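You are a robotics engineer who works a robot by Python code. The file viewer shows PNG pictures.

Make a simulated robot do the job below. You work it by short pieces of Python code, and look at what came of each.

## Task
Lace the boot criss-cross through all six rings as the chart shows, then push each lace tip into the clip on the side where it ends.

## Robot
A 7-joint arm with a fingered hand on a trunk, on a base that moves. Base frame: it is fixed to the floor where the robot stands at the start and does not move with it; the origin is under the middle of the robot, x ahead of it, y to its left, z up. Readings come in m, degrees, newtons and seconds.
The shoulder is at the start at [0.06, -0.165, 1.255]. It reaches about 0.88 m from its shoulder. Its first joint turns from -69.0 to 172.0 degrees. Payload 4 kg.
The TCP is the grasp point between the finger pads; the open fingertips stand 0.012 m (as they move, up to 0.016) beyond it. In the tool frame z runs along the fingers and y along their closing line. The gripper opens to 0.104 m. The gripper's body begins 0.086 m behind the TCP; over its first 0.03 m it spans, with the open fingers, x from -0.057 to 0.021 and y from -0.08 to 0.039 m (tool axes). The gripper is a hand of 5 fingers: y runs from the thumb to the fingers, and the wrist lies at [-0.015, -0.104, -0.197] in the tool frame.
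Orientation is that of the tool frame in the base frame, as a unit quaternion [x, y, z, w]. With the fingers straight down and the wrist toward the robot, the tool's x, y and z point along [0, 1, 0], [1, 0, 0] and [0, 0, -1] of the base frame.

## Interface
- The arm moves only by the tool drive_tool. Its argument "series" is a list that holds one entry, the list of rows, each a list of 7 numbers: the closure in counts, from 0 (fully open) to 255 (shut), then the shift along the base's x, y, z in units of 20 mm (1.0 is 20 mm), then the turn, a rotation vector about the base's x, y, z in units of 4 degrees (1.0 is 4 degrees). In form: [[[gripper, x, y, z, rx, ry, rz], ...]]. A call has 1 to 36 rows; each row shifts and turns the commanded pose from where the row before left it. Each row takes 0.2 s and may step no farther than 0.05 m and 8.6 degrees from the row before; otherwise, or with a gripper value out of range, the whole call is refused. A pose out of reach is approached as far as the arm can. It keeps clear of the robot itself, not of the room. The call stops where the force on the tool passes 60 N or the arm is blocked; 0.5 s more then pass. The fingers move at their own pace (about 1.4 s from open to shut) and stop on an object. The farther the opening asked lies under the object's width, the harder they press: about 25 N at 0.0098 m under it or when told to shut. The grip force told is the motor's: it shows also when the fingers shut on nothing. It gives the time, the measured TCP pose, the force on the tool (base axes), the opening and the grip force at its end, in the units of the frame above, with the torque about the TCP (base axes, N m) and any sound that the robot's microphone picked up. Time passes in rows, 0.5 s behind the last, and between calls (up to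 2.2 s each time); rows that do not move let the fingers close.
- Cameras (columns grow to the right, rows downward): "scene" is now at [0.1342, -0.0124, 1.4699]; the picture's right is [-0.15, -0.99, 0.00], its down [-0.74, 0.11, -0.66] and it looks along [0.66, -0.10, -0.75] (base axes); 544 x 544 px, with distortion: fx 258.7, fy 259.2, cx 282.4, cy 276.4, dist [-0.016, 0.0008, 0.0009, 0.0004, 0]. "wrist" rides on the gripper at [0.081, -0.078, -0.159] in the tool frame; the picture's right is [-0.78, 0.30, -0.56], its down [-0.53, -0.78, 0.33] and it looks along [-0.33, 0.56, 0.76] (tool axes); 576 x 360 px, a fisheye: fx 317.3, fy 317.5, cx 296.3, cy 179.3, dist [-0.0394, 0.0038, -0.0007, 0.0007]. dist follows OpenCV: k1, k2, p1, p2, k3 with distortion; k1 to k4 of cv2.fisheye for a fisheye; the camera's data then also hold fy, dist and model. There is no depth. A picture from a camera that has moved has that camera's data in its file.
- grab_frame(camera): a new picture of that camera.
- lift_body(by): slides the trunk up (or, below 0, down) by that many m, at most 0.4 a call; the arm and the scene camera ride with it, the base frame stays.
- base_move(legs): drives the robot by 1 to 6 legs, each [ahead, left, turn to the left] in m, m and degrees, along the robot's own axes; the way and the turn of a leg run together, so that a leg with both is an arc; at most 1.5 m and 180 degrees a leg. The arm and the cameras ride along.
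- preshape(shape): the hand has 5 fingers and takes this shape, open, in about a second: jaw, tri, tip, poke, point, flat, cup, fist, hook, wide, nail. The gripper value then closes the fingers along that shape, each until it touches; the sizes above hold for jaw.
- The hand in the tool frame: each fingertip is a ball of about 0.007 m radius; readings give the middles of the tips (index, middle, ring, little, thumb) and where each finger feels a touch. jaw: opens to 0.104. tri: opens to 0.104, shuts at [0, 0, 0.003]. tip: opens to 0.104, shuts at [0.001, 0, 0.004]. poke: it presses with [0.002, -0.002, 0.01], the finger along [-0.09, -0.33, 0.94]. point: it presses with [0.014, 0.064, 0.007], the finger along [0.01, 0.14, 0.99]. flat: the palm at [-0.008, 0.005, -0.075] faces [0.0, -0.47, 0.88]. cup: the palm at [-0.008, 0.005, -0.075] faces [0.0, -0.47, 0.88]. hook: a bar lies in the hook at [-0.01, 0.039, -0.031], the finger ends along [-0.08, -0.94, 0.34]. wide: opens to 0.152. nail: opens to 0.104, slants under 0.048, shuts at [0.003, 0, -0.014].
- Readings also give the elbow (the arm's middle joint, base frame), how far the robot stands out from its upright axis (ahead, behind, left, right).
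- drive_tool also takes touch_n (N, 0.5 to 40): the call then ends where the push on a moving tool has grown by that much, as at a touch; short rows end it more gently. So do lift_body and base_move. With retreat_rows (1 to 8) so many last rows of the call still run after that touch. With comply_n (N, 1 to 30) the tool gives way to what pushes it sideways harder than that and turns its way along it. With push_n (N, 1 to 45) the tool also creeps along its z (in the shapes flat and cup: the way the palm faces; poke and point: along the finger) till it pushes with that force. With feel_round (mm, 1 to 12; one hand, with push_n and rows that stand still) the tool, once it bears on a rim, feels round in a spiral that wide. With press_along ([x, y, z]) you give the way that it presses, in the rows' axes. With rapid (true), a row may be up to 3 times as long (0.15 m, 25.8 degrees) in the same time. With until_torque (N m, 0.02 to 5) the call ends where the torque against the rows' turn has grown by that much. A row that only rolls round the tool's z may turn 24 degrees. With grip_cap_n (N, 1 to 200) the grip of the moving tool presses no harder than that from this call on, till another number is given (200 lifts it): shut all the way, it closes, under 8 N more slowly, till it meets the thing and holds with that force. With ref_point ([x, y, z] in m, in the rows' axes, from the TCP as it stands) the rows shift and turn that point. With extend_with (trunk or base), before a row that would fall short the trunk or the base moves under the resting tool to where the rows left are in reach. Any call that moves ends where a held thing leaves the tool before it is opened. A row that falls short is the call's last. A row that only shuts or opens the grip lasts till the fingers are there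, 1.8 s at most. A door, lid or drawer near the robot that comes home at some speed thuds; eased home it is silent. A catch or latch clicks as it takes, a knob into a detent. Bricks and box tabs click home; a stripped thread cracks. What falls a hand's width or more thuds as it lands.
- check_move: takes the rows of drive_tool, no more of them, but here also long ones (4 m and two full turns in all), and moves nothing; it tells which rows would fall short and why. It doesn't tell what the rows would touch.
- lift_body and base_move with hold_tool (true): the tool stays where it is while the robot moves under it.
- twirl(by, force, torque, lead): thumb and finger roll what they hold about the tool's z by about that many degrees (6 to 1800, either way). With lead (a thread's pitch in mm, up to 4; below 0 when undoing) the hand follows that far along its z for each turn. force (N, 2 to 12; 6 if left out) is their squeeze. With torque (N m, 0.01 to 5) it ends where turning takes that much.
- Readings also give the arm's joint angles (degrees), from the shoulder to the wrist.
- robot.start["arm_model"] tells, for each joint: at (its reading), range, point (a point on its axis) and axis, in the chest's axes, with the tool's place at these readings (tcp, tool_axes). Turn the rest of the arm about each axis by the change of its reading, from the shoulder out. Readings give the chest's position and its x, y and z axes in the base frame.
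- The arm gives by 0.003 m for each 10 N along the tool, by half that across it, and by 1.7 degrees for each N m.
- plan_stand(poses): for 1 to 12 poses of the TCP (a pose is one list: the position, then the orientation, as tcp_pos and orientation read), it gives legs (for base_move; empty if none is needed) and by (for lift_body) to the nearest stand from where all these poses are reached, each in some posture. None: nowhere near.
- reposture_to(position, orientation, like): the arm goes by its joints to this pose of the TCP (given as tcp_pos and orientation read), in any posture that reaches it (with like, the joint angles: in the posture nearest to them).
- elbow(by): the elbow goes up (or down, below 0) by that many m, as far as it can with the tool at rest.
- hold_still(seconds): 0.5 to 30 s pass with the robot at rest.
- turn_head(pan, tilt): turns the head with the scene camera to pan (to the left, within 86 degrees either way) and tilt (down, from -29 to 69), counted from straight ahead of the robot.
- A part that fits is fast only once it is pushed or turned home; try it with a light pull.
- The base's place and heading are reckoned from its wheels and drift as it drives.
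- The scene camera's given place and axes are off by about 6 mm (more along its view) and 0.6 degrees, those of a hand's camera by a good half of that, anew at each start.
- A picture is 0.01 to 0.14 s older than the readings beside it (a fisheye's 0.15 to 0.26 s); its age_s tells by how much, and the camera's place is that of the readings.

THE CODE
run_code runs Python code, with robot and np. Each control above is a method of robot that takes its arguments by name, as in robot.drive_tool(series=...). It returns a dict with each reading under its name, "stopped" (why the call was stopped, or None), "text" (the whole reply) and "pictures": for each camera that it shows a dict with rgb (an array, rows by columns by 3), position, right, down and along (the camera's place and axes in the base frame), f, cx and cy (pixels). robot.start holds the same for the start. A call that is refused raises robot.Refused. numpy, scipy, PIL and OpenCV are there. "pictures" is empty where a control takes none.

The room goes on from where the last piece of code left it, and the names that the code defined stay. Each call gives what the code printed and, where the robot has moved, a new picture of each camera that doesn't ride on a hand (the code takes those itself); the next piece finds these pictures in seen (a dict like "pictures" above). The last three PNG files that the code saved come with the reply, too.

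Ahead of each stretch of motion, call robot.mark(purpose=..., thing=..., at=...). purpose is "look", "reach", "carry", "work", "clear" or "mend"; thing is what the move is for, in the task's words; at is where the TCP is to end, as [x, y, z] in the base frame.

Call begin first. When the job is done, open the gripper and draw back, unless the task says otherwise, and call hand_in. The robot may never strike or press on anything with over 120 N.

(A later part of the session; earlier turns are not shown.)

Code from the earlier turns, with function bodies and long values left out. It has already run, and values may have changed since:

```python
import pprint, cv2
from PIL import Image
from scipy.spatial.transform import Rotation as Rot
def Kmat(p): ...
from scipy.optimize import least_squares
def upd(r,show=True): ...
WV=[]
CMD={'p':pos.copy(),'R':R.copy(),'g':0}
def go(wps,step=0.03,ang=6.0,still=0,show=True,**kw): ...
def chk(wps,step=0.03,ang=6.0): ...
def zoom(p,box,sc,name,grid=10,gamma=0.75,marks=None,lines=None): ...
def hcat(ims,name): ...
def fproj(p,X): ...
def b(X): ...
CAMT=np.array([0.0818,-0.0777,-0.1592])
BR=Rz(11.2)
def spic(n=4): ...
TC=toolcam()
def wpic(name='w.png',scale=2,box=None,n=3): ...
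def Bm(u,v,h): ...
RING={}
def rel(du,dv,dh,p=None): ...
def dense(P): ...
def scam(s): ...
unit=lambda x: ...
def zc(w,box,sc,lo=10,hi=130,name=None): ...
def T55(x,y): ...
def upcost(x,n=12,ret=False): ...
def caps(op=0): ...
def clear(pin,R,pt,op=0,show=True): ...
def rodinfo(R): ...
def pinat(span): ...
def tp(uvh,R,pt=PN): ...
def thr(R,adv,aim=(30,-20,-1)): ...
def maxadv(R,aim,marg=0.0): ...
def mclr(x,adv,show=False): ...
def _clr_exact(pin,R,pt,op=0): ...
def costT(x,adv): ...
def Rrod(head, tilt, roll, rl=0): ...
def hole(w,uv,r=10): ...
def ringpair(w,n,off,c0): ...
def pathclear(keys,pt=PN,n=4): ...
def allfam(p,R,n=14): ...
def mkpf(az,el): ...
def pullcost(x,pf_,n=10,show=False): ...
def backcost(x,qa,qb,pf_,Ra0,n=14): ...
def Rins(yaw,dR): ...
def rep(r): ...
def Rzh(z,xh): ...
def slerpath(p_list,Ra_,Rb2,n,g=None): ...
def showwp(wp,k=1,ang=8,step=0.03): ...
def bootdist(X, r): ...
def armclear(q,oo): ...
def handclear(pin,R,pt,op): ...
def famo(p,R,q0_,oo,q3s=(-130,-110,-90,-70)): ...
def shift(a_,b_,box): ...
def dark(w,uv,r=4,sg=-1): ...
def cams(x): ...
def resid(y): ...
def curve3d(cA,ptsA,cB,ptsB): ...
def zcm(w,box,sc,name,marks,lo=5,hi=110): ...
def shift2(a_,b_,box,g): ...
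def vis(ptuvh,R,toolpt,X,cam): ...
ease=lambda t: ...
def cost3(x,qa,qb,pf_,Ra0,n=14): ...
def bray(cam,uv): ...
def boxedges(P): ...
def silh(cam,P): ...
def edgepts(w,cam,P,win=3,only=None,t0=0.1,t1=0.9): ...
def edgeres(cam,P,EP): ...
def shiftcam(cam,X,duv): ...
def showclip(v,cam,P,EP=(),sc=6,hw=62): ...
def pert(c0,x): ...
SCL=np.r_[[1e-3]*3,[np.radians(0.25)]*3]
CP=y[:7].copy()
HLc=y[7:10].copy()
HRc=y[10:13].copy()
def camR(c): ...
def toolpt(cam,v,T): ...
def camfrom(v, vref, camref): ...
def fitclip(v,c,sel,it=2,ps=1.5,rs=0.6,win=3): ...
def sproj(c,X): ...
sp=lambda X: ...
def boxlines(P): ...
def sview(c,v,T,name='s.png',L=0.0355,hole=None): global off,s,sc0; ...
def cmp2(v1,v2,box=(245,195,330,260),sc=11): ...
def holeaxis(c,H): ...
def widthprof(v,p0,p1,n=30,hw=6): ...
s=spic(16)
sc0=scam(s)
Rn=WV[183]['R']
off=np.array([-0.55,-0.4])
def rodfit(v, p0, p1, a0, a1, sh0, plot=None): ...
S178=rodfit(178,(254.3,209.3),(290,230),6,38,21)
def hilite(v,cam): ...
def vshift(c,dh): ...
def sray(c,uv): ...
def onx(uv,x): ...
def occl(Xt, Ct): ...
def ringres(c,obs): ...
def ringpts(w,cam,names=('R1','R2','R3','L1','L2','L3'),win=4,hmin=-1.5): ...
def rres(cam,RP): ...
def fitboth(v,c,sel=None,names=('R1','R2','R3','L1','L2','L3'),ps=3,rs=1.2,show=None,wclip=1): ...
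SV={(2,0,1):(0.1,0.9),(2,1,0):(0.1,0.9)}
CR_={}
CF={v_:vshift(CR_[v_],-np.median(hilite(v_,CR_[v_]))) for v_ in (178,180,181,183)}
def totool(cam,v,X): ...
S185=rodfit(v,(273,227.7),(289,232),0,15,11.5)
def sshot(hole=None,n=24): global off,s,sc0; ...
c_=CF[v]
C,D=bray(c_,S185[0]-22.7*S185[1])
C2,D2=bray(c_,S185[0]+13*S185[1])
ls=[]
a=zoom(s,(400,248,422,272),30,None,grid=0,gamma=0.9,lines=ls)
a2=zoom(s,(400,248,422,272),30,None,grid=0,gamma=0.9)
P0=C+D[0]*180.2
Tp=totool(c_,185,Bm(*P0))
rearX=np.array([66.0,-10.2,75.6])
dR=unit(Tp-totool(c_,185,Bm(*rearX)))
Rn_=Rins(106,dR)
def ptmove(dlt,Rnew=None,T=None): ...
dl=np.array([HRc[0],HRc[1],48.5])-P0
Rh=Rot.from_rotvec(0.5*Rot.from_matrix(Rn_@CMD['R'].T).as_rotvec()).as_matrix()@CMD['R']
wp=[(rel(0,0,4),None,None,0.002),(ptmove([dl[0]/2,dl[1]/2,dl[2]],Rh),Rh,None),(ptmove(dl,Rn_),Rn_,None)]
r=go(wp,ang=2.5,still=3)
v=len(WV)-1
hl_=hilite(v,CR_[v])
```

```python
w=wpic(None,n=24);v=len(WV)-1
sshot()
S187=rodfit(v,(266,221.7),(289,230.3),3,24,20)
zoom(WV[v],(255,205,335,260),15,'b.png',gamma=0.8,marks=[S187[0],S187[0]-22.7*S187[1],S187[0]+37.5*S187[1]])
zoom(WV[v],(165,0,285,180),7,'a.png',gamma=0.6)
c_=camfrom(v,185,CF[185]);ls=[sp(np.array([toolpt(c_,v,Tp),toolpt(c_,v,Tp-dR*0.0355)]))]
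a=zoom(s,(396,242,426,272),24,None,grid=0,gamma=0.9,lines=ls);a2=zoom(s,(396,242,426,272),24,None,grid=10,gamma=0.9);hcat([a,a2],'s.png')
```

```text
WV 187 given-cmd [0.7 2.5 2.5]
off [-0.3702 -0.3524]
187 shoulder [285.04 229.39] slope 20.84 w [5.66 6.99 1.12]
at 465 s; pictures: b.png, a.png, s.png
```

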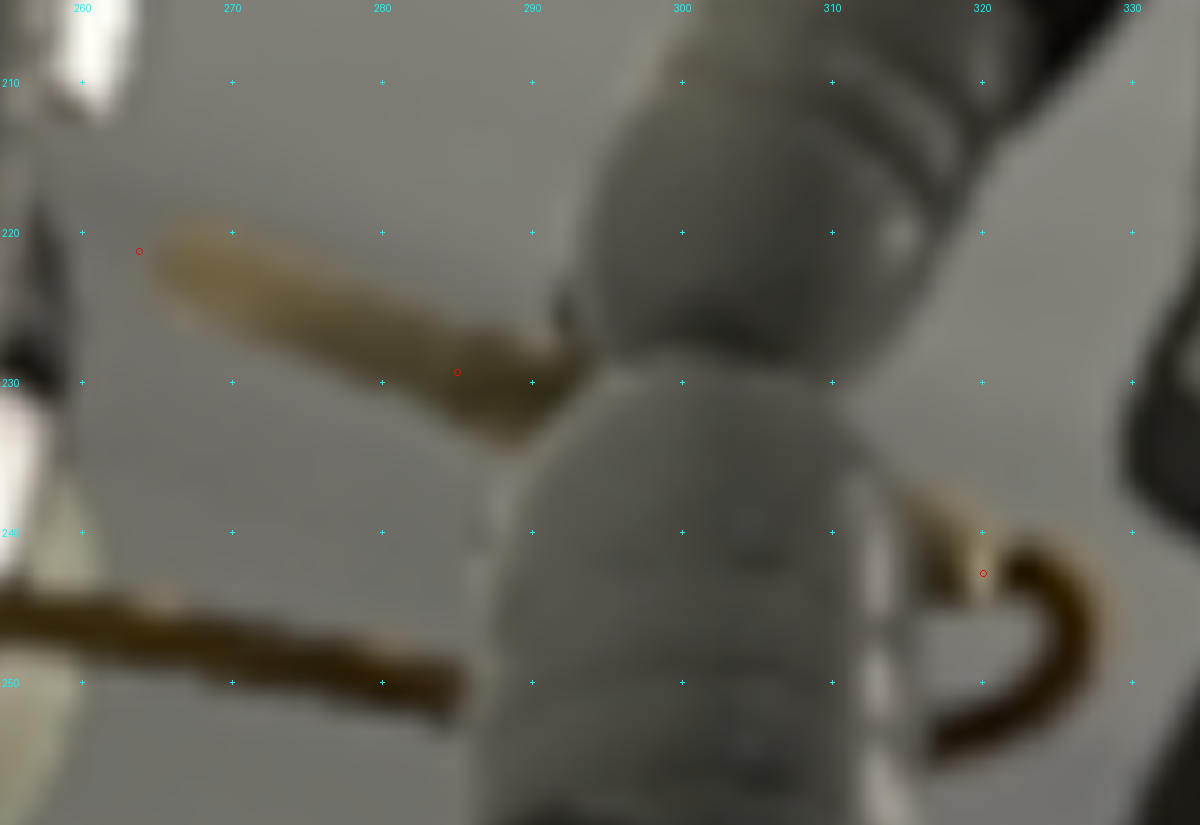

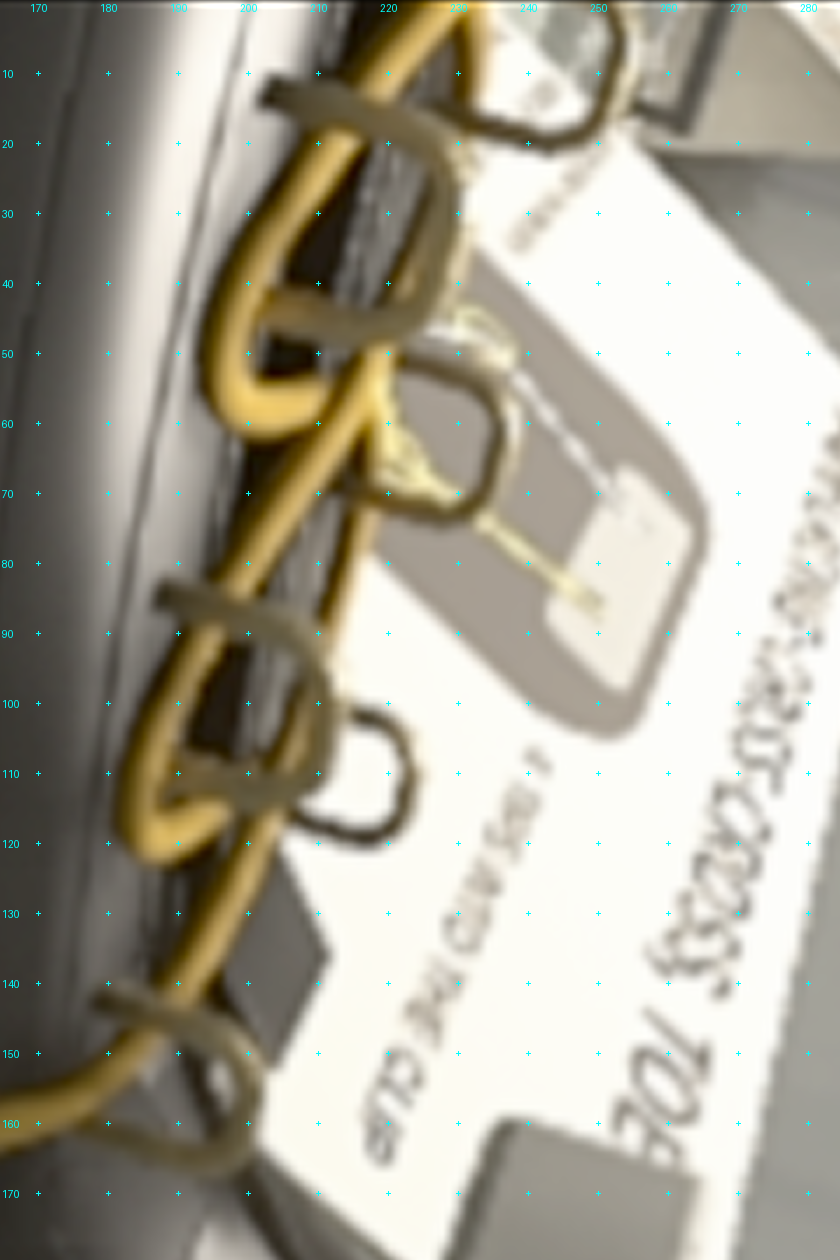

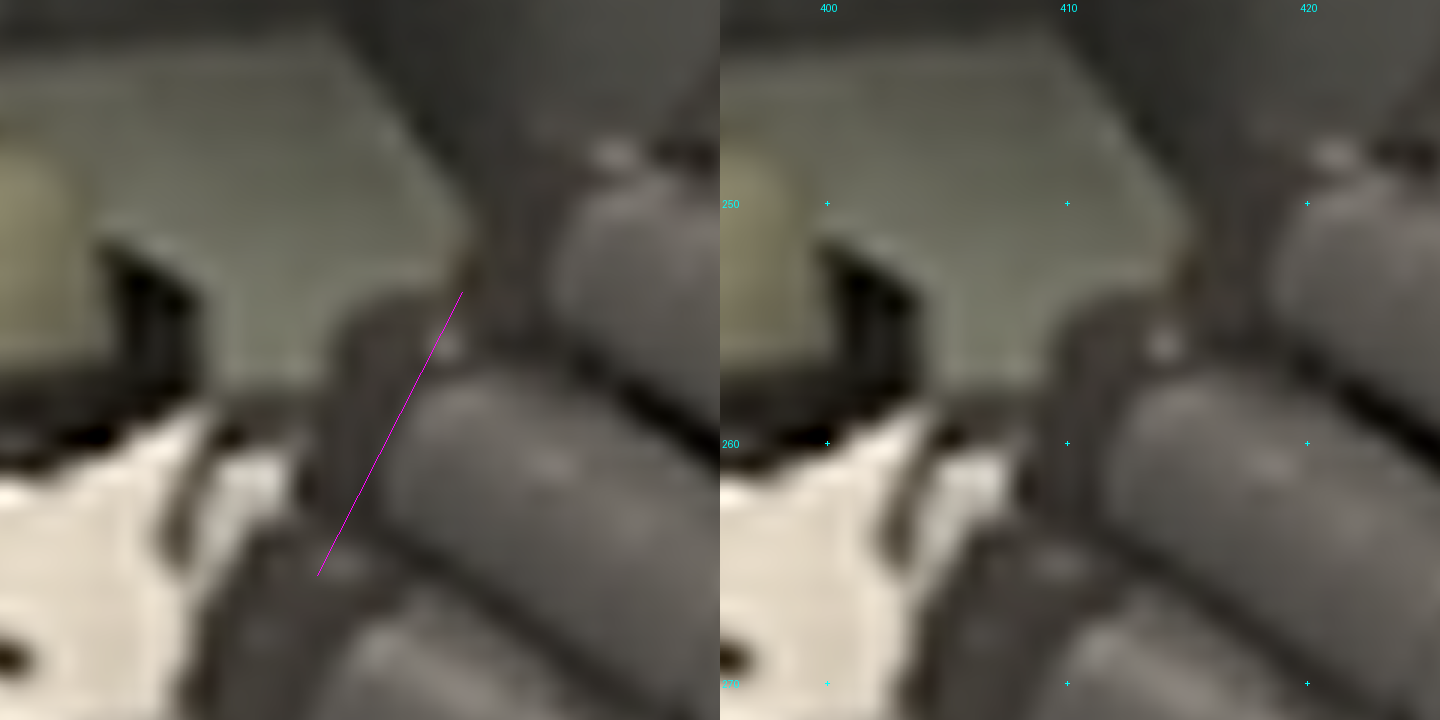

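```python
obs187={'R1':{'a1':(206,13.3),'a2':(220,17.3),'b1':(206,43.6),'b2':(216,46.3),'t':(227.8,34)},
 'R2':{'a1':(190,85.0),'a2':(202,88.4),'b1':(193,110.5),'b2':(202,112.8),'t':(210.7,102)},
 'R3':{'a1':(181,142.7),'a2':(193,146),'b1':(181,162.2),'b2':(190,164.8),'t':(200.3,157)},
 'L1':{'b1':(233,17.2),'b2':(241,19.6),'t':(253.3,7)},
 'L2':{'a2':(227,52.2),'b1':(218,70.3),'b2':(225,72.4),'t':(236.6,62.5)},
 'L3':{'a2':(216,101.5),'b1':(209,117),'b2':(215,119.2),'t':(222.8,111)}}
cb=camfrom(187,185,CF[185]);EP=edgepts(WV[187],CR_[186],CP,3,SV)
for rs in (0.5,2):
    def f(x):
        cm=pert(cb,x[:6]*SCL);return np.r_[ringres(cm,obs187)/0.5,(edgeres(cm,CP,EP)-x[6])/0.5,x[:3]/3,x[3:6]/rs,(x[6]+1)/0.5]
    x=least_squares(f,np.zeros(7),loss='soft_l1').x;c187=pert(cb,x[:6]*SCL)
    print(np.round(x[:3]@BR,2),np.round(x[3:6]@BR*0.25,2),round(x[6],2),'cam',np.round(b(c187['position']),1),np.round(ringres(c187,obs187),1),np.round(edgeres(c187,CP,EP),1))
    print('  nominal point',np.round(b(toolpt(c187,187,Tp)),2))
ls=[fproj(c187,dense(RING[n])) for n in obs187]+[fproj(c187,np.array([Bm(*(A+(B_-A)*t)) for t in np.linspace(0,1,5)])) for A,B_,_ in silh(c187,CP).values()]+[holeaxis(c187,HRc)]
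zoom(WV[187],(165,0,330,270),5,'a.png',grid=0,gamma=0.6,lines=ls)
hcat([zoom(WV[i],(235,175,335,260),6,None,gamma=0.8) for i in (173,174,175,176)],'b.png')
```

```text
[ 0.06  0.89 -0.44] [-0.03 -0.   -0.11] -0.71 cam [ -70.3 -123.1   27.2] [ 1.3  1.5  0.7  0.2  0.1  1.2  0.8  0.5  0.2  0.3  0.5 -0.2 -0.1  0.4 -0.5  0.4  0.3 -0.3  0.5  0.8  0.9 -0.8  0.3  0.6  0.2  0.4] [-0.8 -0.8 -0.7 -1.  -1.   2.5 -0.7 -0.6 -0.4 -0.6 -0.8 -0.7]
  nominal point [ 70.77 -12.99  48.1 ]
[ 0.12  0.99 -0.43] [-0.25 -0.06 -0.27] -0.74 cam [ -70.6 -122.6   27.5] [ 1.1  1.3  0.9  0.3 -0.1  1.   0.7  0.6  0.4  0.2  0.4 -0.3 -0.   0.5 -0.7  0.3  0.2  0.   0.6  0.7  0.8 -0.6  0.4  0.4  0.1  0.6] [-0.9 -0.8 -0.8 -1.  -1.1  2.5 -0.7 -0.6 -0.4 -0.6 -0.8 -0.7]
  nominal point [ 70.78 -12.84  48.17]
at 465 s; pictures: a.png
```

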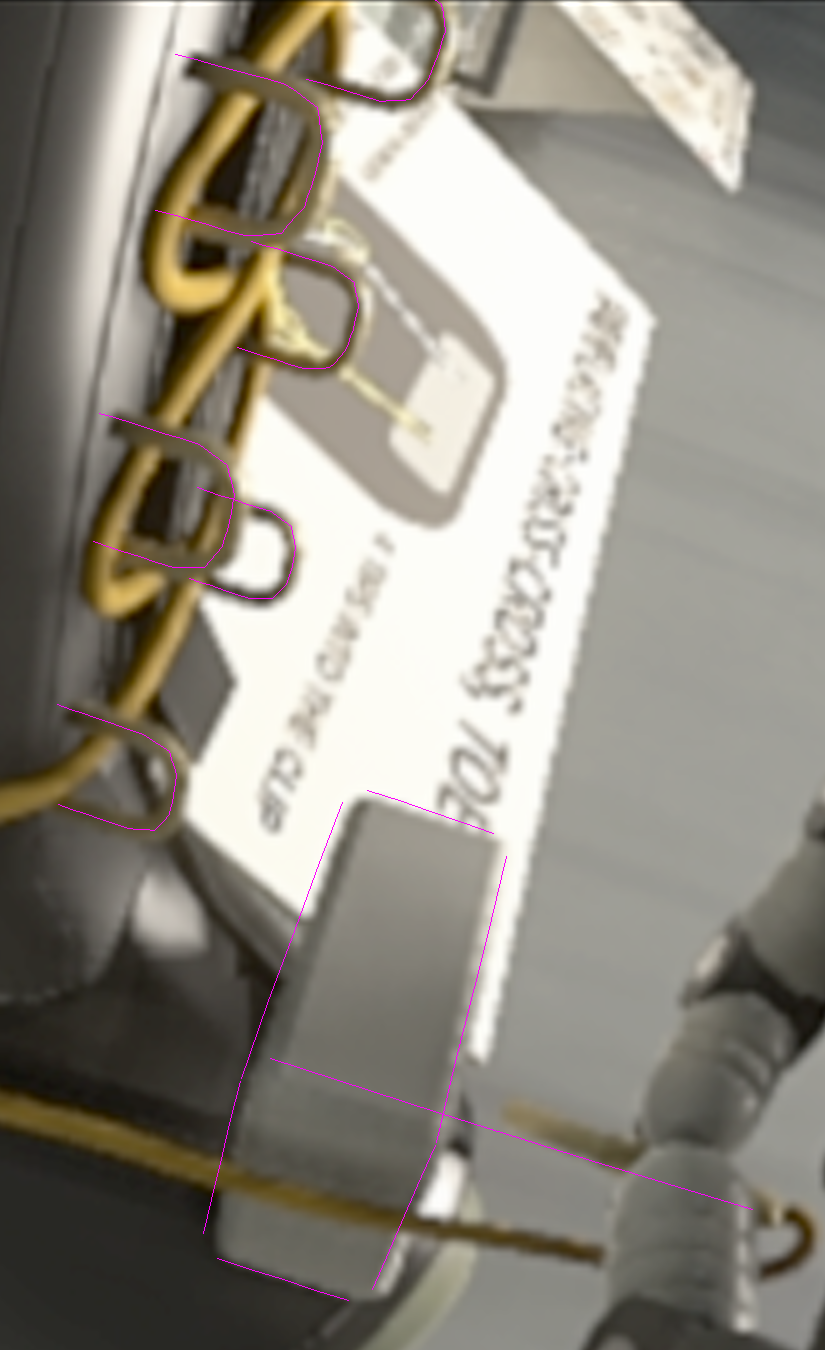

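```python
def grid(ims,nc,name):
    W=max(i.width for i in ims);H=max(i.height for i in ims);I=Image.new('RGB',(W*nc,H*((len(ims)+nc-1)//nc)))
    for k,im in enumerate(ims): I.paste(im,((k%nc)*W,(k//nc)*H))
    I.save(name)
grid([zoom(WV[i],(225,170,335,260),6,None,gamma=0.8) for i in (171,172,173,174,175,176)],3,'b.png')
for i in range(169,177): print(i,np.round(b(WV[i]['tcp']),1),np.round(-WV[i]['R'][2],2),'c' in WV[i])
```

```text
169 [  52.4 -120.7 -212.8] [0.09 0.03 1.  ] False
170 [  52.4 -120.4 -212.8] [0.09 0.03 1.  ] False
171 [  29.8 -165.1 -207.9] [-0.04  0.03  1.  ] False
172 [  29.  -142.9 -207.2] [-0.05  0.03  1.  ] False
173 [  29.  -139.8 -214.2] [-0.04  0.03  1.  ] False
174 [  30.4 -140.3 -213.7] [-0.04  0.03  1.  ] False
175 [  29.7 -139.8 -174.1] [-0.04  0.03  1.  ] False
176 [ 36.  -70.9  68.4] [0.89 0.3  0.34] False
at 465 s; pictures: b.png
```

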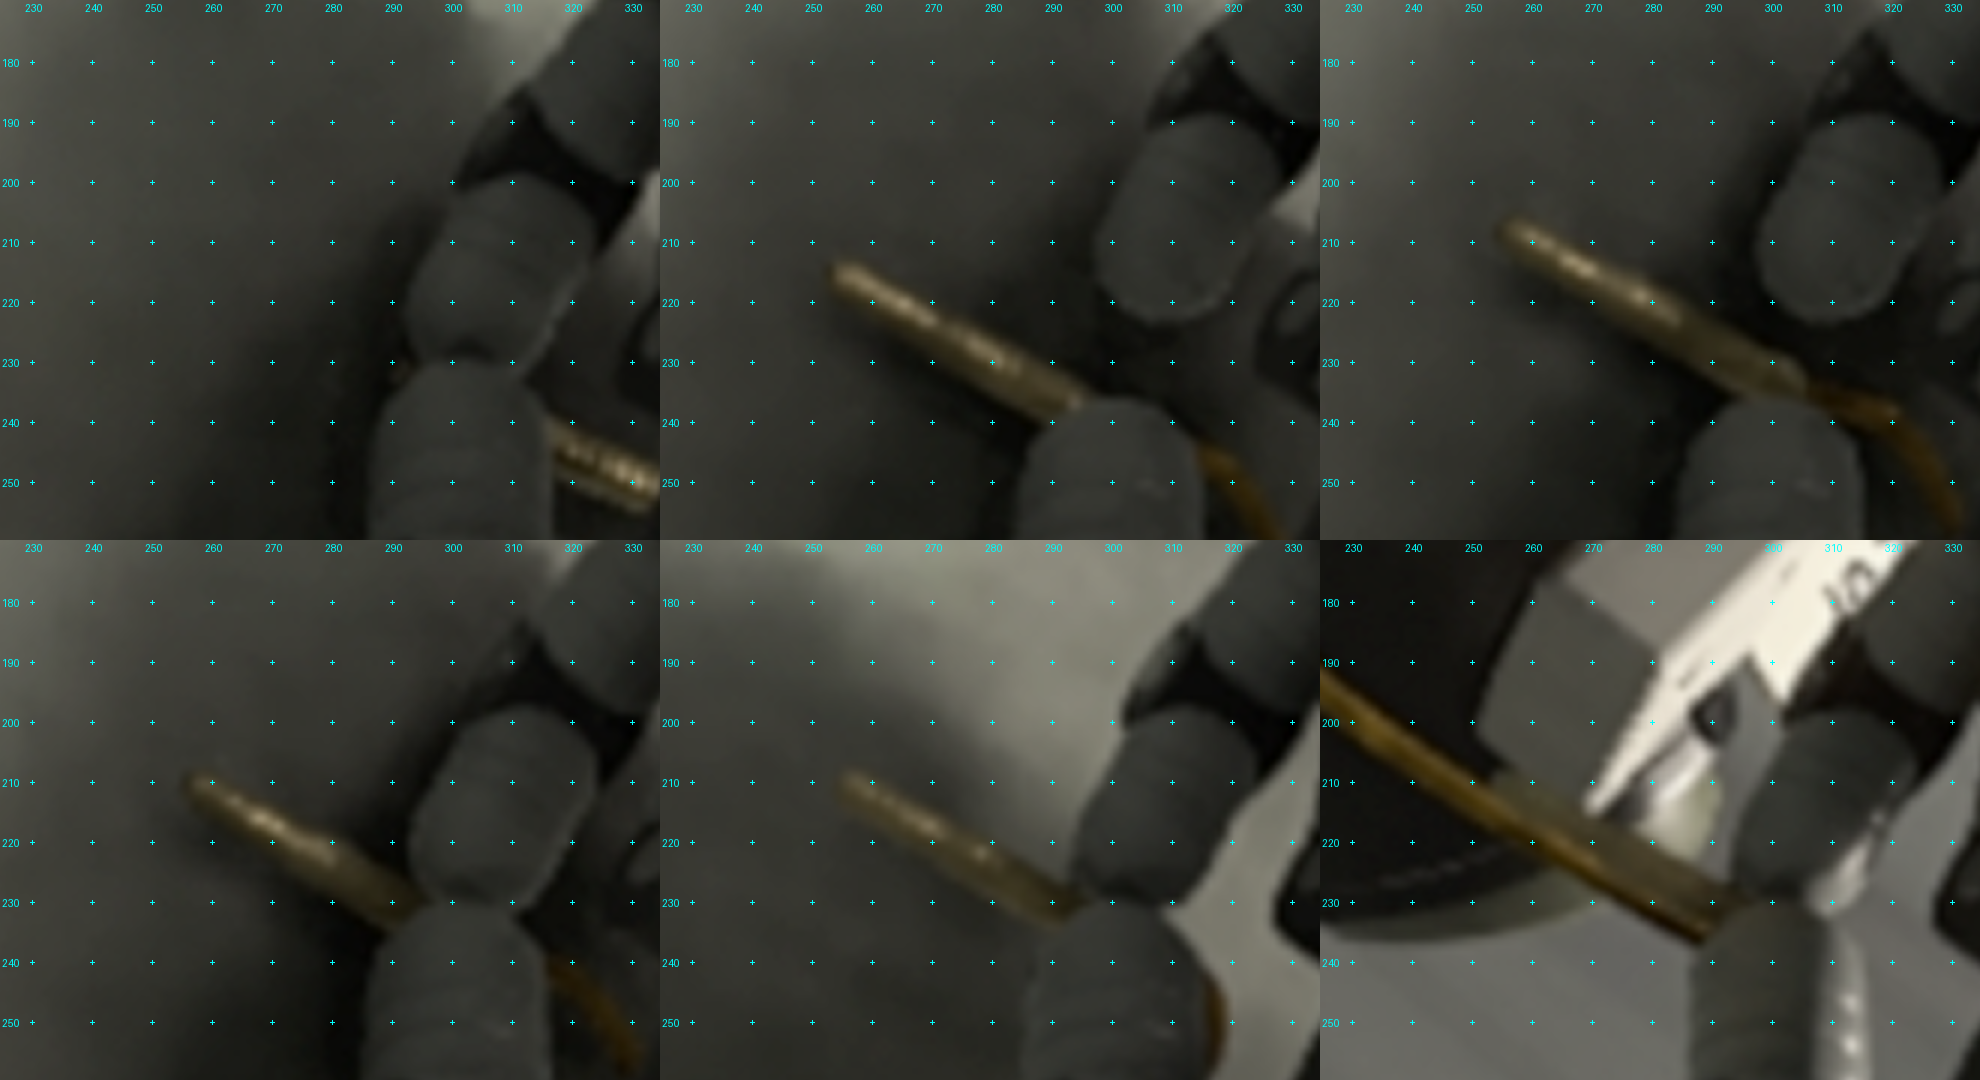

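```python
def tray(uv):
    uv=np.atleast_2d(uv).astype(float).reshape(-1,1,2);n=cv2.fisheye.undistortPoints(uv,Kmat(TC),np.array(TC['dist'],float))[:,0];d=np.c_[n,np.ones(len(n))]@camR(TC).T;return unit(d[0])
Ct=TC['position']*1000
def onplane(uv,n,p): d=tray(uv);return Ct+d*((np.array(p)-Ct)@n)/(d@n)
nn=unit(-WV[173]['R'][2]);A=onplane((254.2,206.8),nn,(3,-2,-8.3));B_=onplane((305.5,234.3),nn,(3,-2,-8.3));print(A,B_,np.linalg.norm(A-B_))
apex=np.array([264.8,221.55]);t_=S187[1];rearpx=apex+60.1*t_;print(rearpx)
for Lp in (174,176,178,180,182):
    P0=Ct+tray(apex)*Lp;P1=Ct+tray(apex+t_*37)*186.3;d=unit(P1-P0);dr=tray(rearpx)
    k=np.linalg.lstsq(np.c_[d,-dr],Ct-P0,rcond=None)[0];ks=np.linalg.lstsq(np.c_[d,-tray(S187[0])],Ct-P0,rcond=None)[0]
    print(Lp,np.round(P0,1),np.round(P1,1),'dR',np.round(-d,3),'len',round(k[0],2),'nose',round(ks[0],2),'pt',np.round(b(toolpt(c187,187,P0/1000)),2))
P0=Ct+tray((253.7,209.4))*177.3;print('nose in 178',np.linalg.lstsq(np.c_[-unit(np.array([0.998,0.033,0.052])),-tray(S178[0])],Ct-P0,rcond=None)[0])
```

```text
[33.1178  0.5963 -7.0263] [-2.6421  1.8273 -8.6707] 35.81884162631664
[320.9682 242.931 ]
174 [ 25.5  -5.8 -11. ] [ 1.7 -1.  -9.6] dR [ 0.979 -0.197 -0.058] len 41.4 nose 13.83 pt [ 64.62 -15.04  47.85]
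176 [24.8 -4.9 -9.3] [ 1.7 -1.  -9.6] dR [ 0.986 -0.169  0.013] len 39.65 nose 13.41 pt [ 66.17 -13.81  48.09]
178 [24.2 -4.1 -7.6] [ 1.7 -1.  -9.6] dR [ 0.987 -0.138  0.088] len 38.17 nose 13.08 pt [ 67.73 -12.57  48.32]
180 [23.5 -3.3 -5.9] [ 1.7 -1.  -9.6] dR [ 0.981 -0.104  0.167] len 36.99 nose 12.83 pt [ 69.28 -11.34  48.55]
182 [22.8 -2.5 -4.2] [ 1.7 -1.  -9.6] dR [ 0.967 -0.068  0.247] len 36.11 nose 12.67 pt [ 70.84 -10.1   48.79]
nose in 178 [ 13.2069 180.7408]
at 465 s; pictures: none, as the robot has not moved
```

```python
Tp=(Ct+tray(apex)*180.2)/1000;dR=unit(np.array([0.968,-0.07,0.24]))
tgt=rel(0.95,-2.4,-4.2)
robot.mark(purpose='carry',thing='right lace tip over the clip hole',at=tgt.tolist())
r=go([(rel(0.95,-2.4,-1.5),None,None),(tgt,None,None)],step=0.001,still=3);rep(r)
w=wpic(None,n=12);v=len(WV)-1
def track(v,vref,cref,pts,hw=9,ps=3,rs=0.15,show=True):
    # follow image patches of known boot points from a fitted view
    c=camfrom(v,vref,cref);X=np.array([Bm(*p) for p in pts]);U0=fproj(cref,X);U1=fproj(c,X);g0=WV[vref]['rgb'].astype(np.float32).mean(2);g1=WV[v]['rgb'].astype(np.float32).mean(2);U=[];ok=[]
    for u0,u1 in zip(U0,U1):
        if min(u0[1],u1[1])<hw+5: ok.append(False);U.append(u1);continue
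        T=cv2.getRectSubPix(g0,(2*hw+1,2*hw+1),tuple(map(float,u0)));best=u1.copy()
        for st,n in ((1,5),(0.25,4),(0.05,4)):
            cs=[(np.corrcoef(T.ravel(),cv2.getRectSubPix(g1,(2*hw+1,2*hw+1),(float(best[0]+i*st),float(best[1]+j*st))).ravel())[0,1],i,j) for i in range(-n,n+1) for j in range(-n,n+1)];m=max(cs);best=best+np.array(m[1:])*st
        U.append(best);ok.append(m[0]>0.8)
    U=np.array(U);ok=np.array(ok)
    x=least_squares(lambda x:np.r_[(fproj(pert(c,x*SCL),X[ok])-U[ok]).ravel()/0.3,x[:3]/ps,x[3:]*0.25/rs],np.zeros(6),loss='soft_l1').x;c1=pert(c,x*SCL)
    if show: print('track dx',np.round(x[:3]@BR,2),'rot',np.round(x[3:]@BR*0.25,2),'res',np.round(np.linalg.norm(fproj(c1,X)-U,axis=1),1),ok.astype(int))
    return c1
TP=[(-35,-20,2),(-25,-20,4),(-5,-20,2),(5,-20,4),(25,-20,2),(35,-20,5),(-3,20,5),(4,20,5),(33,20,5),(62,24,21),(62,24,41),(97,-24,21),(97,-24,41)]
c188=track(v,187,c187,TP)
S188=rodfit(v,(266,221.7),(289,230.3),3,24,20)
print('point',b(toolpt(c188,v,Tp)))
def hview(v,c,H=None,name='b.png',box=(245,200,335,260)):
    H=HRc if H is None else H
    zoom(WV[v],box,13,name,gamma=0.7,lines=[holeaxis(c,H)],marks=[fproj(c,toolpt(c,v,Tp))[0]]+list(holeaxis(c,H)))
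hview(v,c188)
```

```text
t 466.8 stop None p [0.8083, -0.0486, 1.0487] F [0.2, -0.3, -0.2] w 0.0001 g 4.9 q [99.5, 99.1, -116.0, 104.7, -3.9, 46.7, 3.8] elb [0.3927, -0.3024, 1.2016]
  err mm [-0.8  2.1  1.1] deg [-0.23 -0.63  0.22]
    mean force: [0.0, 0.2, -0.06]
    moment: [0.03, -0.02, -0.01]
    width: 0.0001
    grasp_force: 4.9
    fingertips: [[0.0043, 0.0054, -0.0129], [-0.0079, -0.0035, -0.0566], [-0.0245, -0.0052, -0.0642], [-0.0368, -0.0067, -0.0689], [0.001, -0.0085, -0.0152]]
    touch: [[0.001, -0.0004, -0.0081], -, -, -, [0.0003, -0.0031, -0.0105]]
WV 188 given-cmd [-0.2  3.   1.9]
track dx [-0.86 -0.75 -0.19] rot [ 0.01  0.06 -0.29] res [2.2 2.2 1.7 1.1 1.1 1.7 0.4 1.5 0.9 0.3 2.9 0.1 0.2] [0 0 0 1 0 1 0 0 1 1 1 1 1]
188 shoulder [284.91 229.92] slope 20.62 w [5.61 7.39 1.01]
point [ 69.4722 -14.3622  44.1797]
at 467 s; pictures: scene, b.png
```

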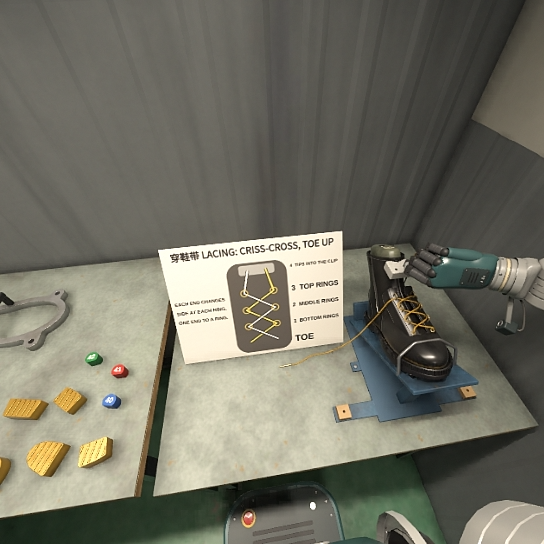

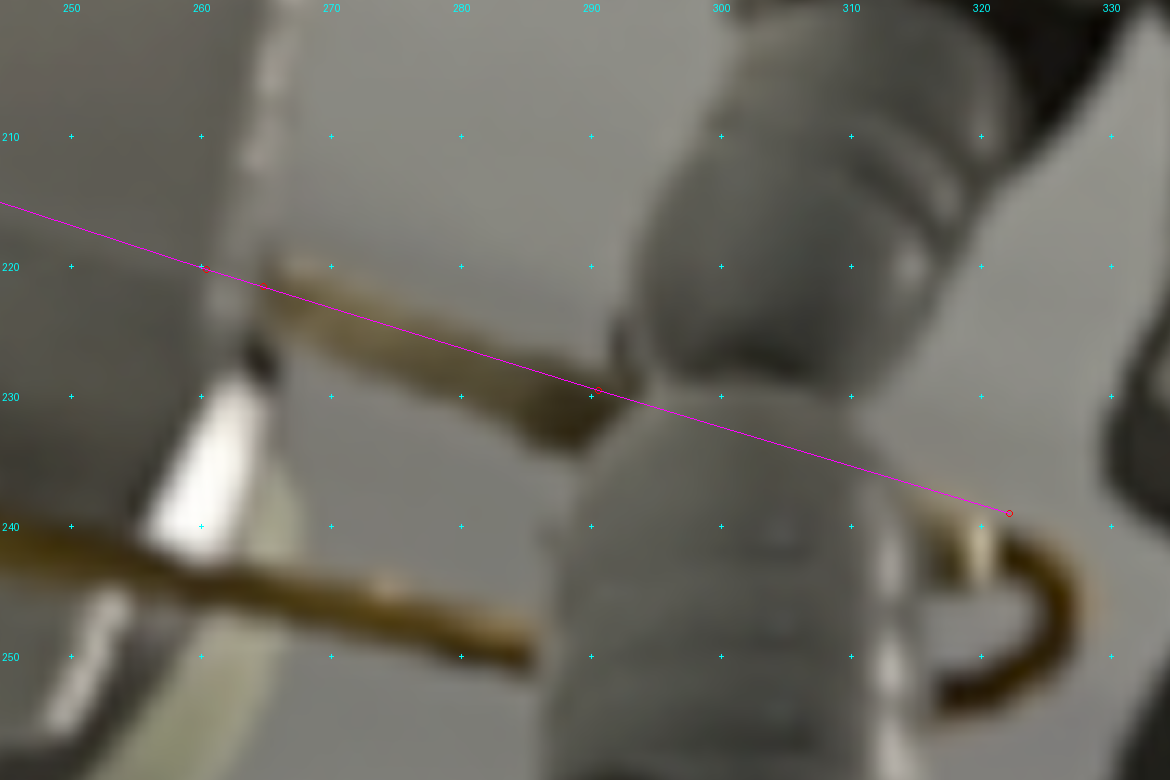

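```python
tgt=rel(0.5,0.4,-5)
robot.mark(purpose='work',thing='push right lace tip into the clip',at=tgt.tolist())
r=go([(rel(0.5,0.4,-1),None,None),(tgt,None,None)],step=0.001,still=4,touch_n=3);rep(r)
w=wpic(None,n=12);v=len(WV)-1
c189=track(v,188,c188,TP)
S189=rodfit(v,(275,226),(289,230.3),0,14,10)
print('point',b(toolpt(c189,v,Tp)))
hview(v,c189)
```

```text
t 469.0 stop None p [0.8076, -0.0471, 1.0448] F [-0.3, 0.1, 1.7] w 0.0001 g 5.0 q [99.2, 98.8, -116.5, 104.5, -3.2, 46.5, 2.7] elb [0.3947, -0.3058, 1.1968]
  err mm [-1.9  3.1  2.2] deg [-0.23 -0.63  0.22]
    mean force: [-0.09, -0.4, 2.15]
    moment: [-0.05, 0.0, 0.01]
    width: 0.0001
    grasp_force: 5.0
    fingertips: [[0.0043, 0.0054, -0.0129], [-0.0079, -0.0035, -0.0566], [-0.0245, -0.0052, -0.0642], [-0.0368, -0.0067, -0.0689], [0.001, -0.0085, -0.0152]]
    touch: [[0.0013, -0.0004, -0.0078], -, -, -, [0.0011, -0.0042, -0.0088]]
WV 189 given-cmd [-0.9  2.9  2.5]
track dx [0.34 0.71 1.42] rot [ 0.01  0.14 -0.01] res [0.4 0.8 0.8 0.2 0.1 1.5 0.7 0.5 1.1 0.1 1.8 0.1 0. ] [0 0 1 1 1 1 0 0 1 1 1 1 1]
189 shoulder [287.72 231.65] slope 20.55 w [5.4  6.22 1.02]
point [ 70.3243 -13.2535  40.5928]
at 469 s; pictures: scene, b.png
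```

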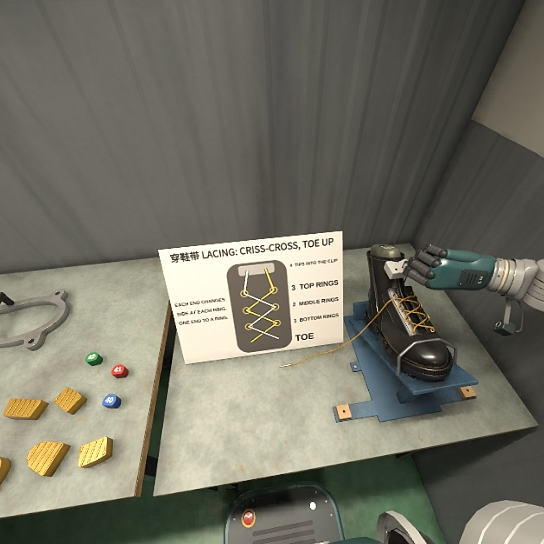

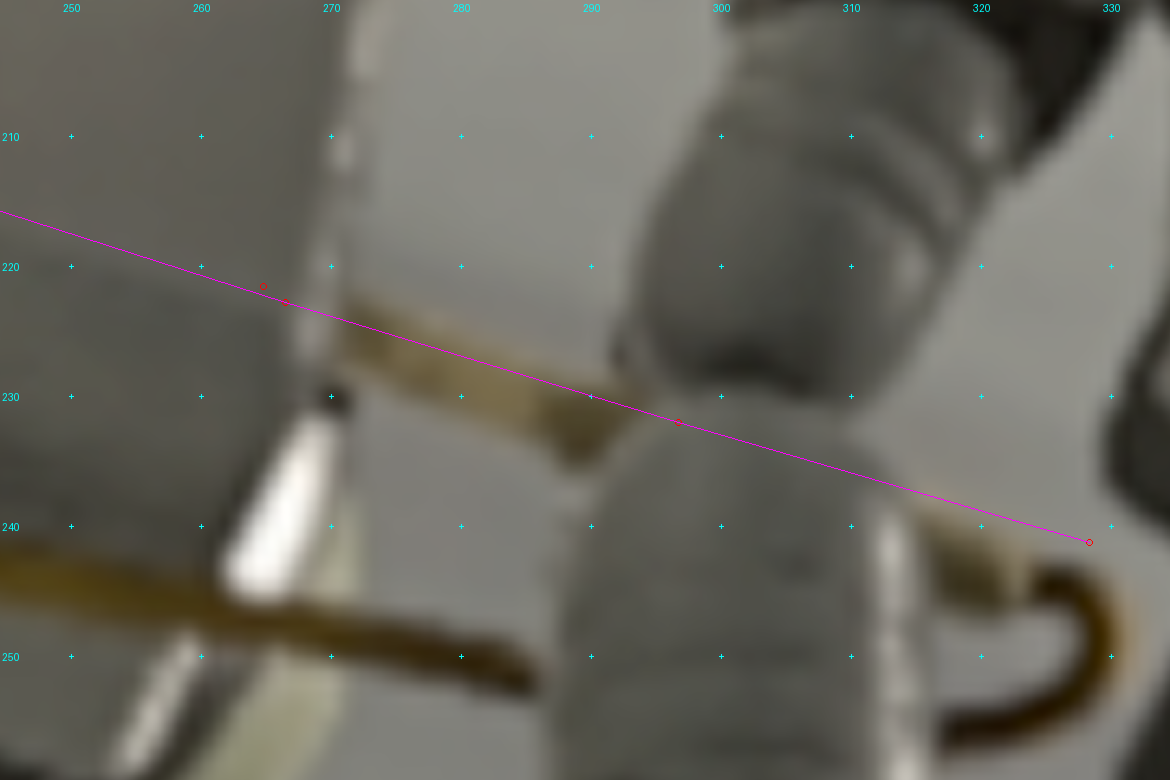

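```python
robot.mark(purpose='work',thing='firmer pinch to push right lace tip into the clip',at=CMD['p'].tolist())
r=go([],still=3,grip_cap_n=10);rep(r)
w=wpic(None,n=12);v=len(WV)-1
cmp2(189,v)
print(r['text'])
```

```text
t 470.0 stop None p [0.808, -0.0478, 1.045] F [-0.1, 0.0, -0.7] w 0.0001 g 10.2 q [99.2, 98.7, -116.6, 104.5, -3.1, 46.5, 2.6] elb [0.3947, -0.3058, 1.1968]
  err mm [-1.5  2.4  2.4] deg [-0.23 -0.63  0.22]
    mean force: [-0.3, 0.01, 1.18]
    moment: [0.0, 0.02, 0.01]
    width: 0.0001
    grasp_force: 10.2
    fingertips: [[0.0038, 0.0031, -0.014], [-0.0078, -0.002, -0.0584], [-0.0252, -0.0032, -0.0646], [-0.0351, -0.0044, -0.07], [0.0027, -0.0066, -0.015]]
WV 190 given-cmd [0.3 3.4 3.3]
time_s: 470.0
tcp_pos: [0.808, -0.0478, 1.045]
orientation: [-0.144, 0.792, 0.186, 0.563]
contact_force: [-0.1, 0.0, -0.7]
mean force: [-0.3, 0.01, 1.18]
moment: [0.0, 0.02, 0.01]
width: 0.0001
grasp_force: 10.2
shape: nail
fingertips: [[0.0038, 0.0031, -0.014], [-0.0078, -0.002, -0.0584], [-0.0252, -0.0032, -0.0646], [-0.0351, -0.0044, -0.07], [0.0027, -0.0066, -0.015]]
joint angles: [99.2, 98.7, -116.6, 104.5, -3.1, 46.5, 2.6]
elbow: [0.3947, -0.3058, 1.1968]
joints allow a turn about the tool's z of: [170.0, -150.0]
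trunk travel left (down, up): [-0.706, 0.204]
robot x, y, heading: [0.268, 0.1849, 11.2]
stands out: [0.488, 0.24, 0.24, 0.565]
chest position: [0.2695, 0.1785, 1.2136]
chest axes: [[0.9799, 0.1995, -0.0009], [-0.1995, 0.9799, 0.0041], [0.0017, -0.0038, 1.0]]
head pan, tilt: [-8.5, 48.3]
at 471 s; pictures: scene, b.png
```

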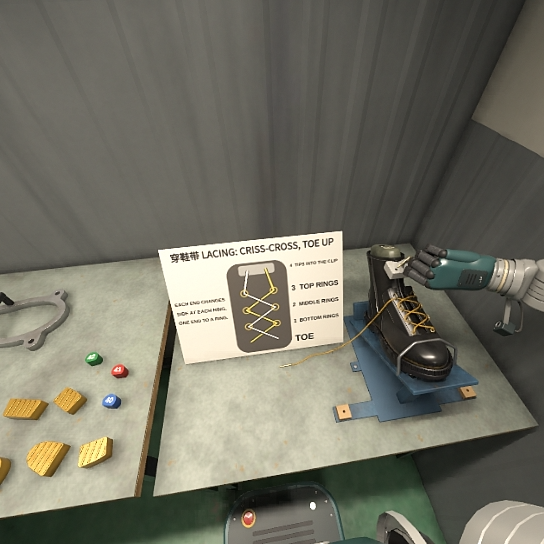

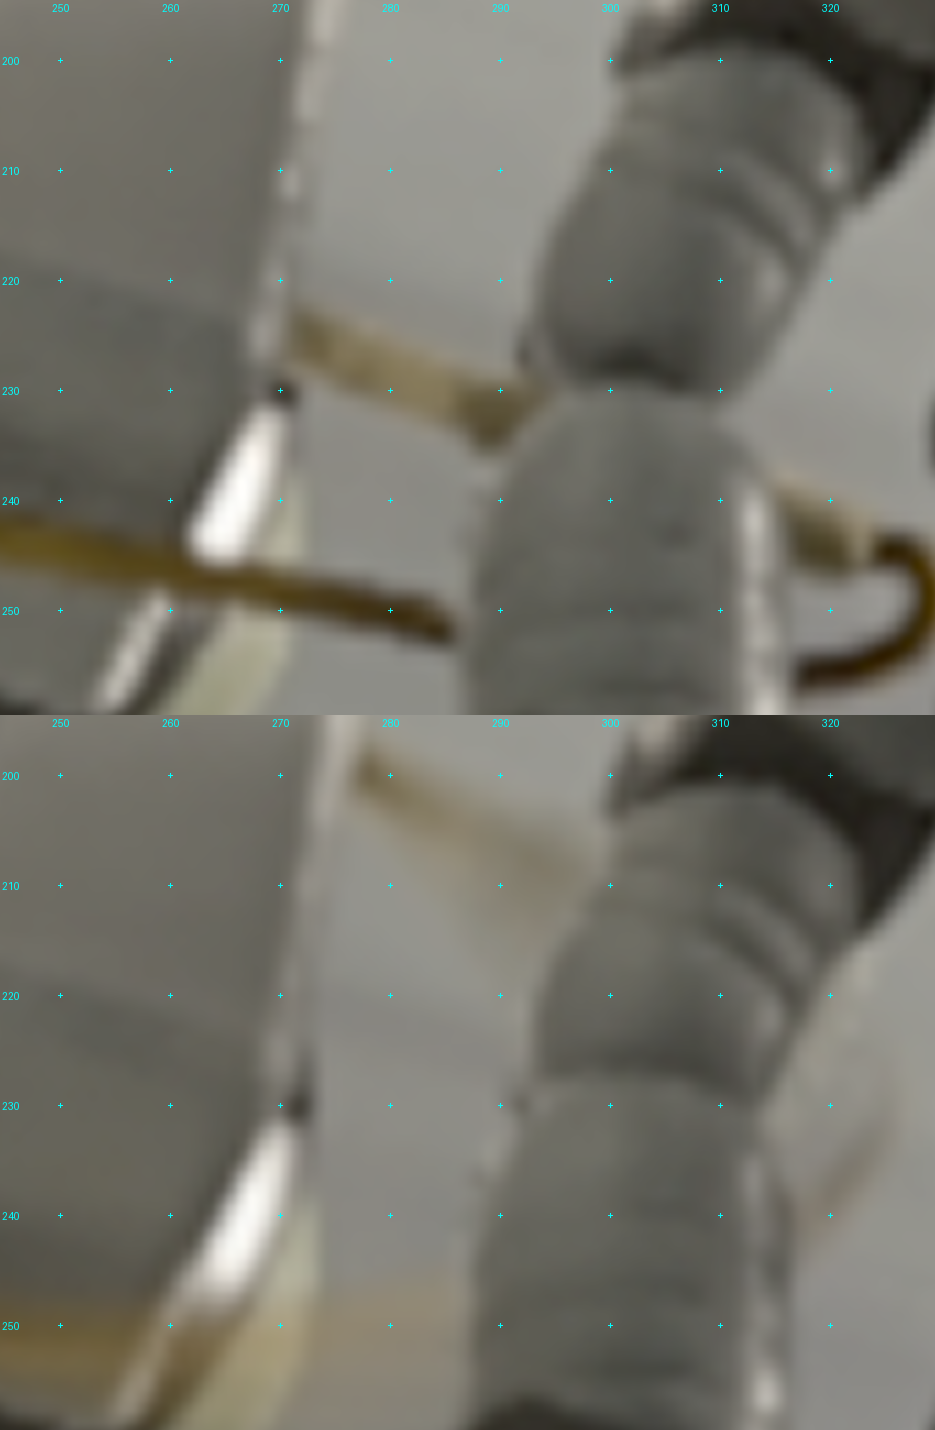

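```python
r=robot.hold_still(seconds=1.0);upd(r);rep(r)
w=wpic('w.png',n=6);s=spic(12)
zoom(s,(350,220,500,400),6,'s.png',gamma=0.8)
```

```text
t 473.6 stop None p [0.8081, -0.0478, 1.0452] F [-0.6, -0.9, 0.0] w 0.0001 g 10.1 q [99.2, 98.7, -116.6, 104.5, -3.1, 46.5, 2.6] elb [0.3947, -0.3058, 1.1968]
    mean force: [0.08, -0.01, 0.04]
    moment: [0.0, 0.0, -0.01]
    width: 0.0001
    grasp_force: 10.1
    fingertips: [[0.0038, 0.0031, -0.014], [-0.0078, -0.002, -0.0584], [-0.0252, -0.0032, -0.0646], [-0.0351, -0.0044, -0.07], [0.0027, -0.0066, -0.015]]
WV 191 given-cmd [0.3 3.4 3.3]
at 474 s; pictures: scene, w.png, s.png
```

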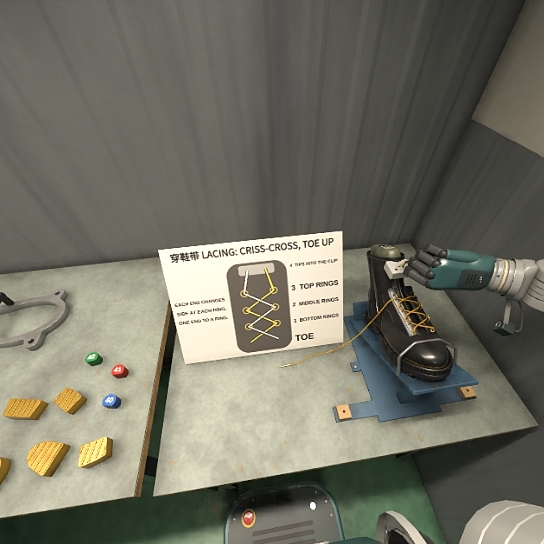

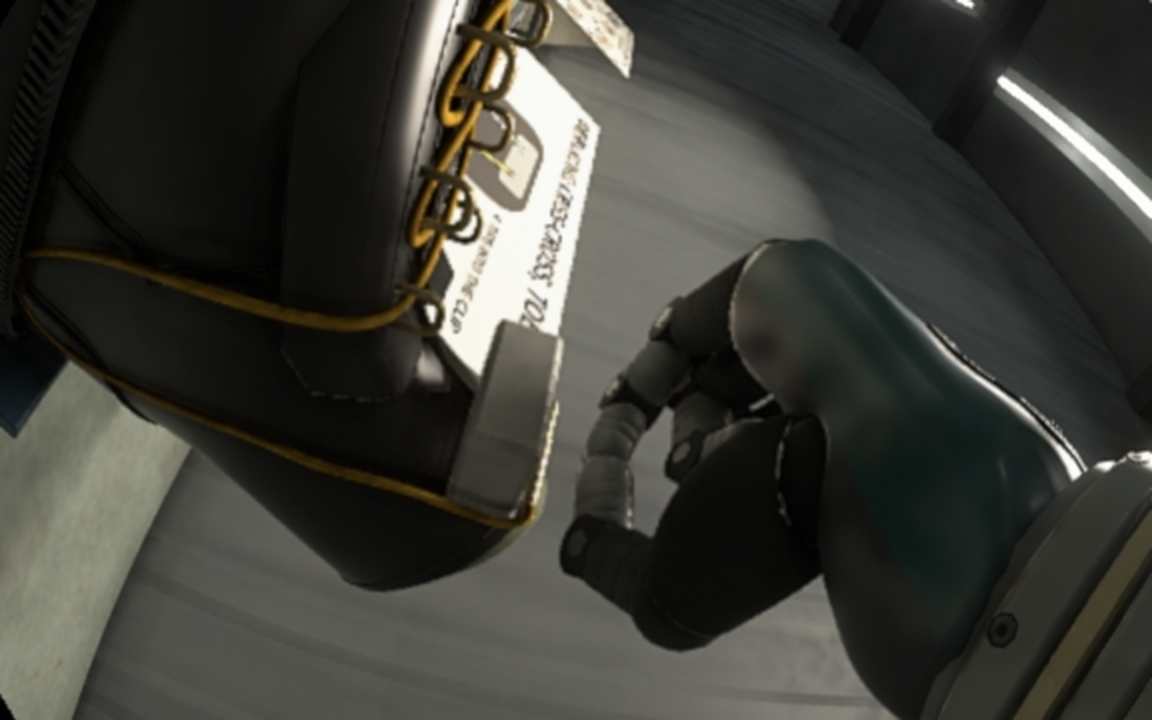

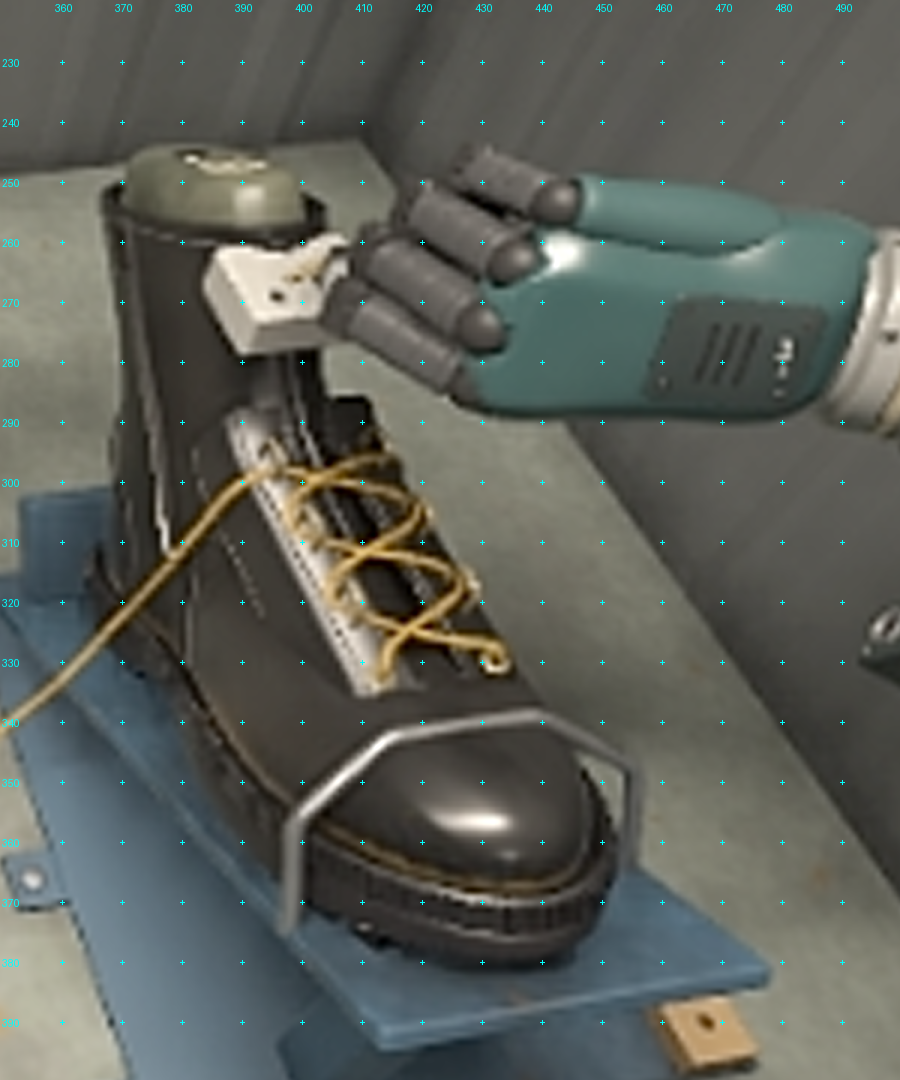

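```python
sshot(n=24);w=wpic(None,n=12);v=len(WV)-1
c192=track(v,189,c189,TP)
a=zoom(s,(382,248,418,280),22,None,grid=10,gamma=1.3);a2=zoom(s,(382,248,418,280),22,None,grid=0,gamma=1.3,lines=boxlines(CP),marks=list(sp(np.array([Bm(*HRc),Bm(*HLc)]))));grid([a,a2],2,'s.png')
zoom(WV[v],(235,155,300,275),10,'b.png',gamma=0.7)
print(robot.grab_frame(camera='scene')['text'][:200])
```

```text
off [-0.2266 -0.4215]
WV 192 given-cmd [0.3 3.4 3.3]
track dx [ 0.14 -0.14 -0.45] rot [-0.01  0.03 -0.  ] res [0.3 0.2 0.2 0.1 0.1 0.  0.2 0.1 0.3 0.2 0.1 7.8 1.5] [1 1 1 1 1 1 1 1 1 1 1 0 0]
taken
at 474 s; pictures: s.png, b.png
```

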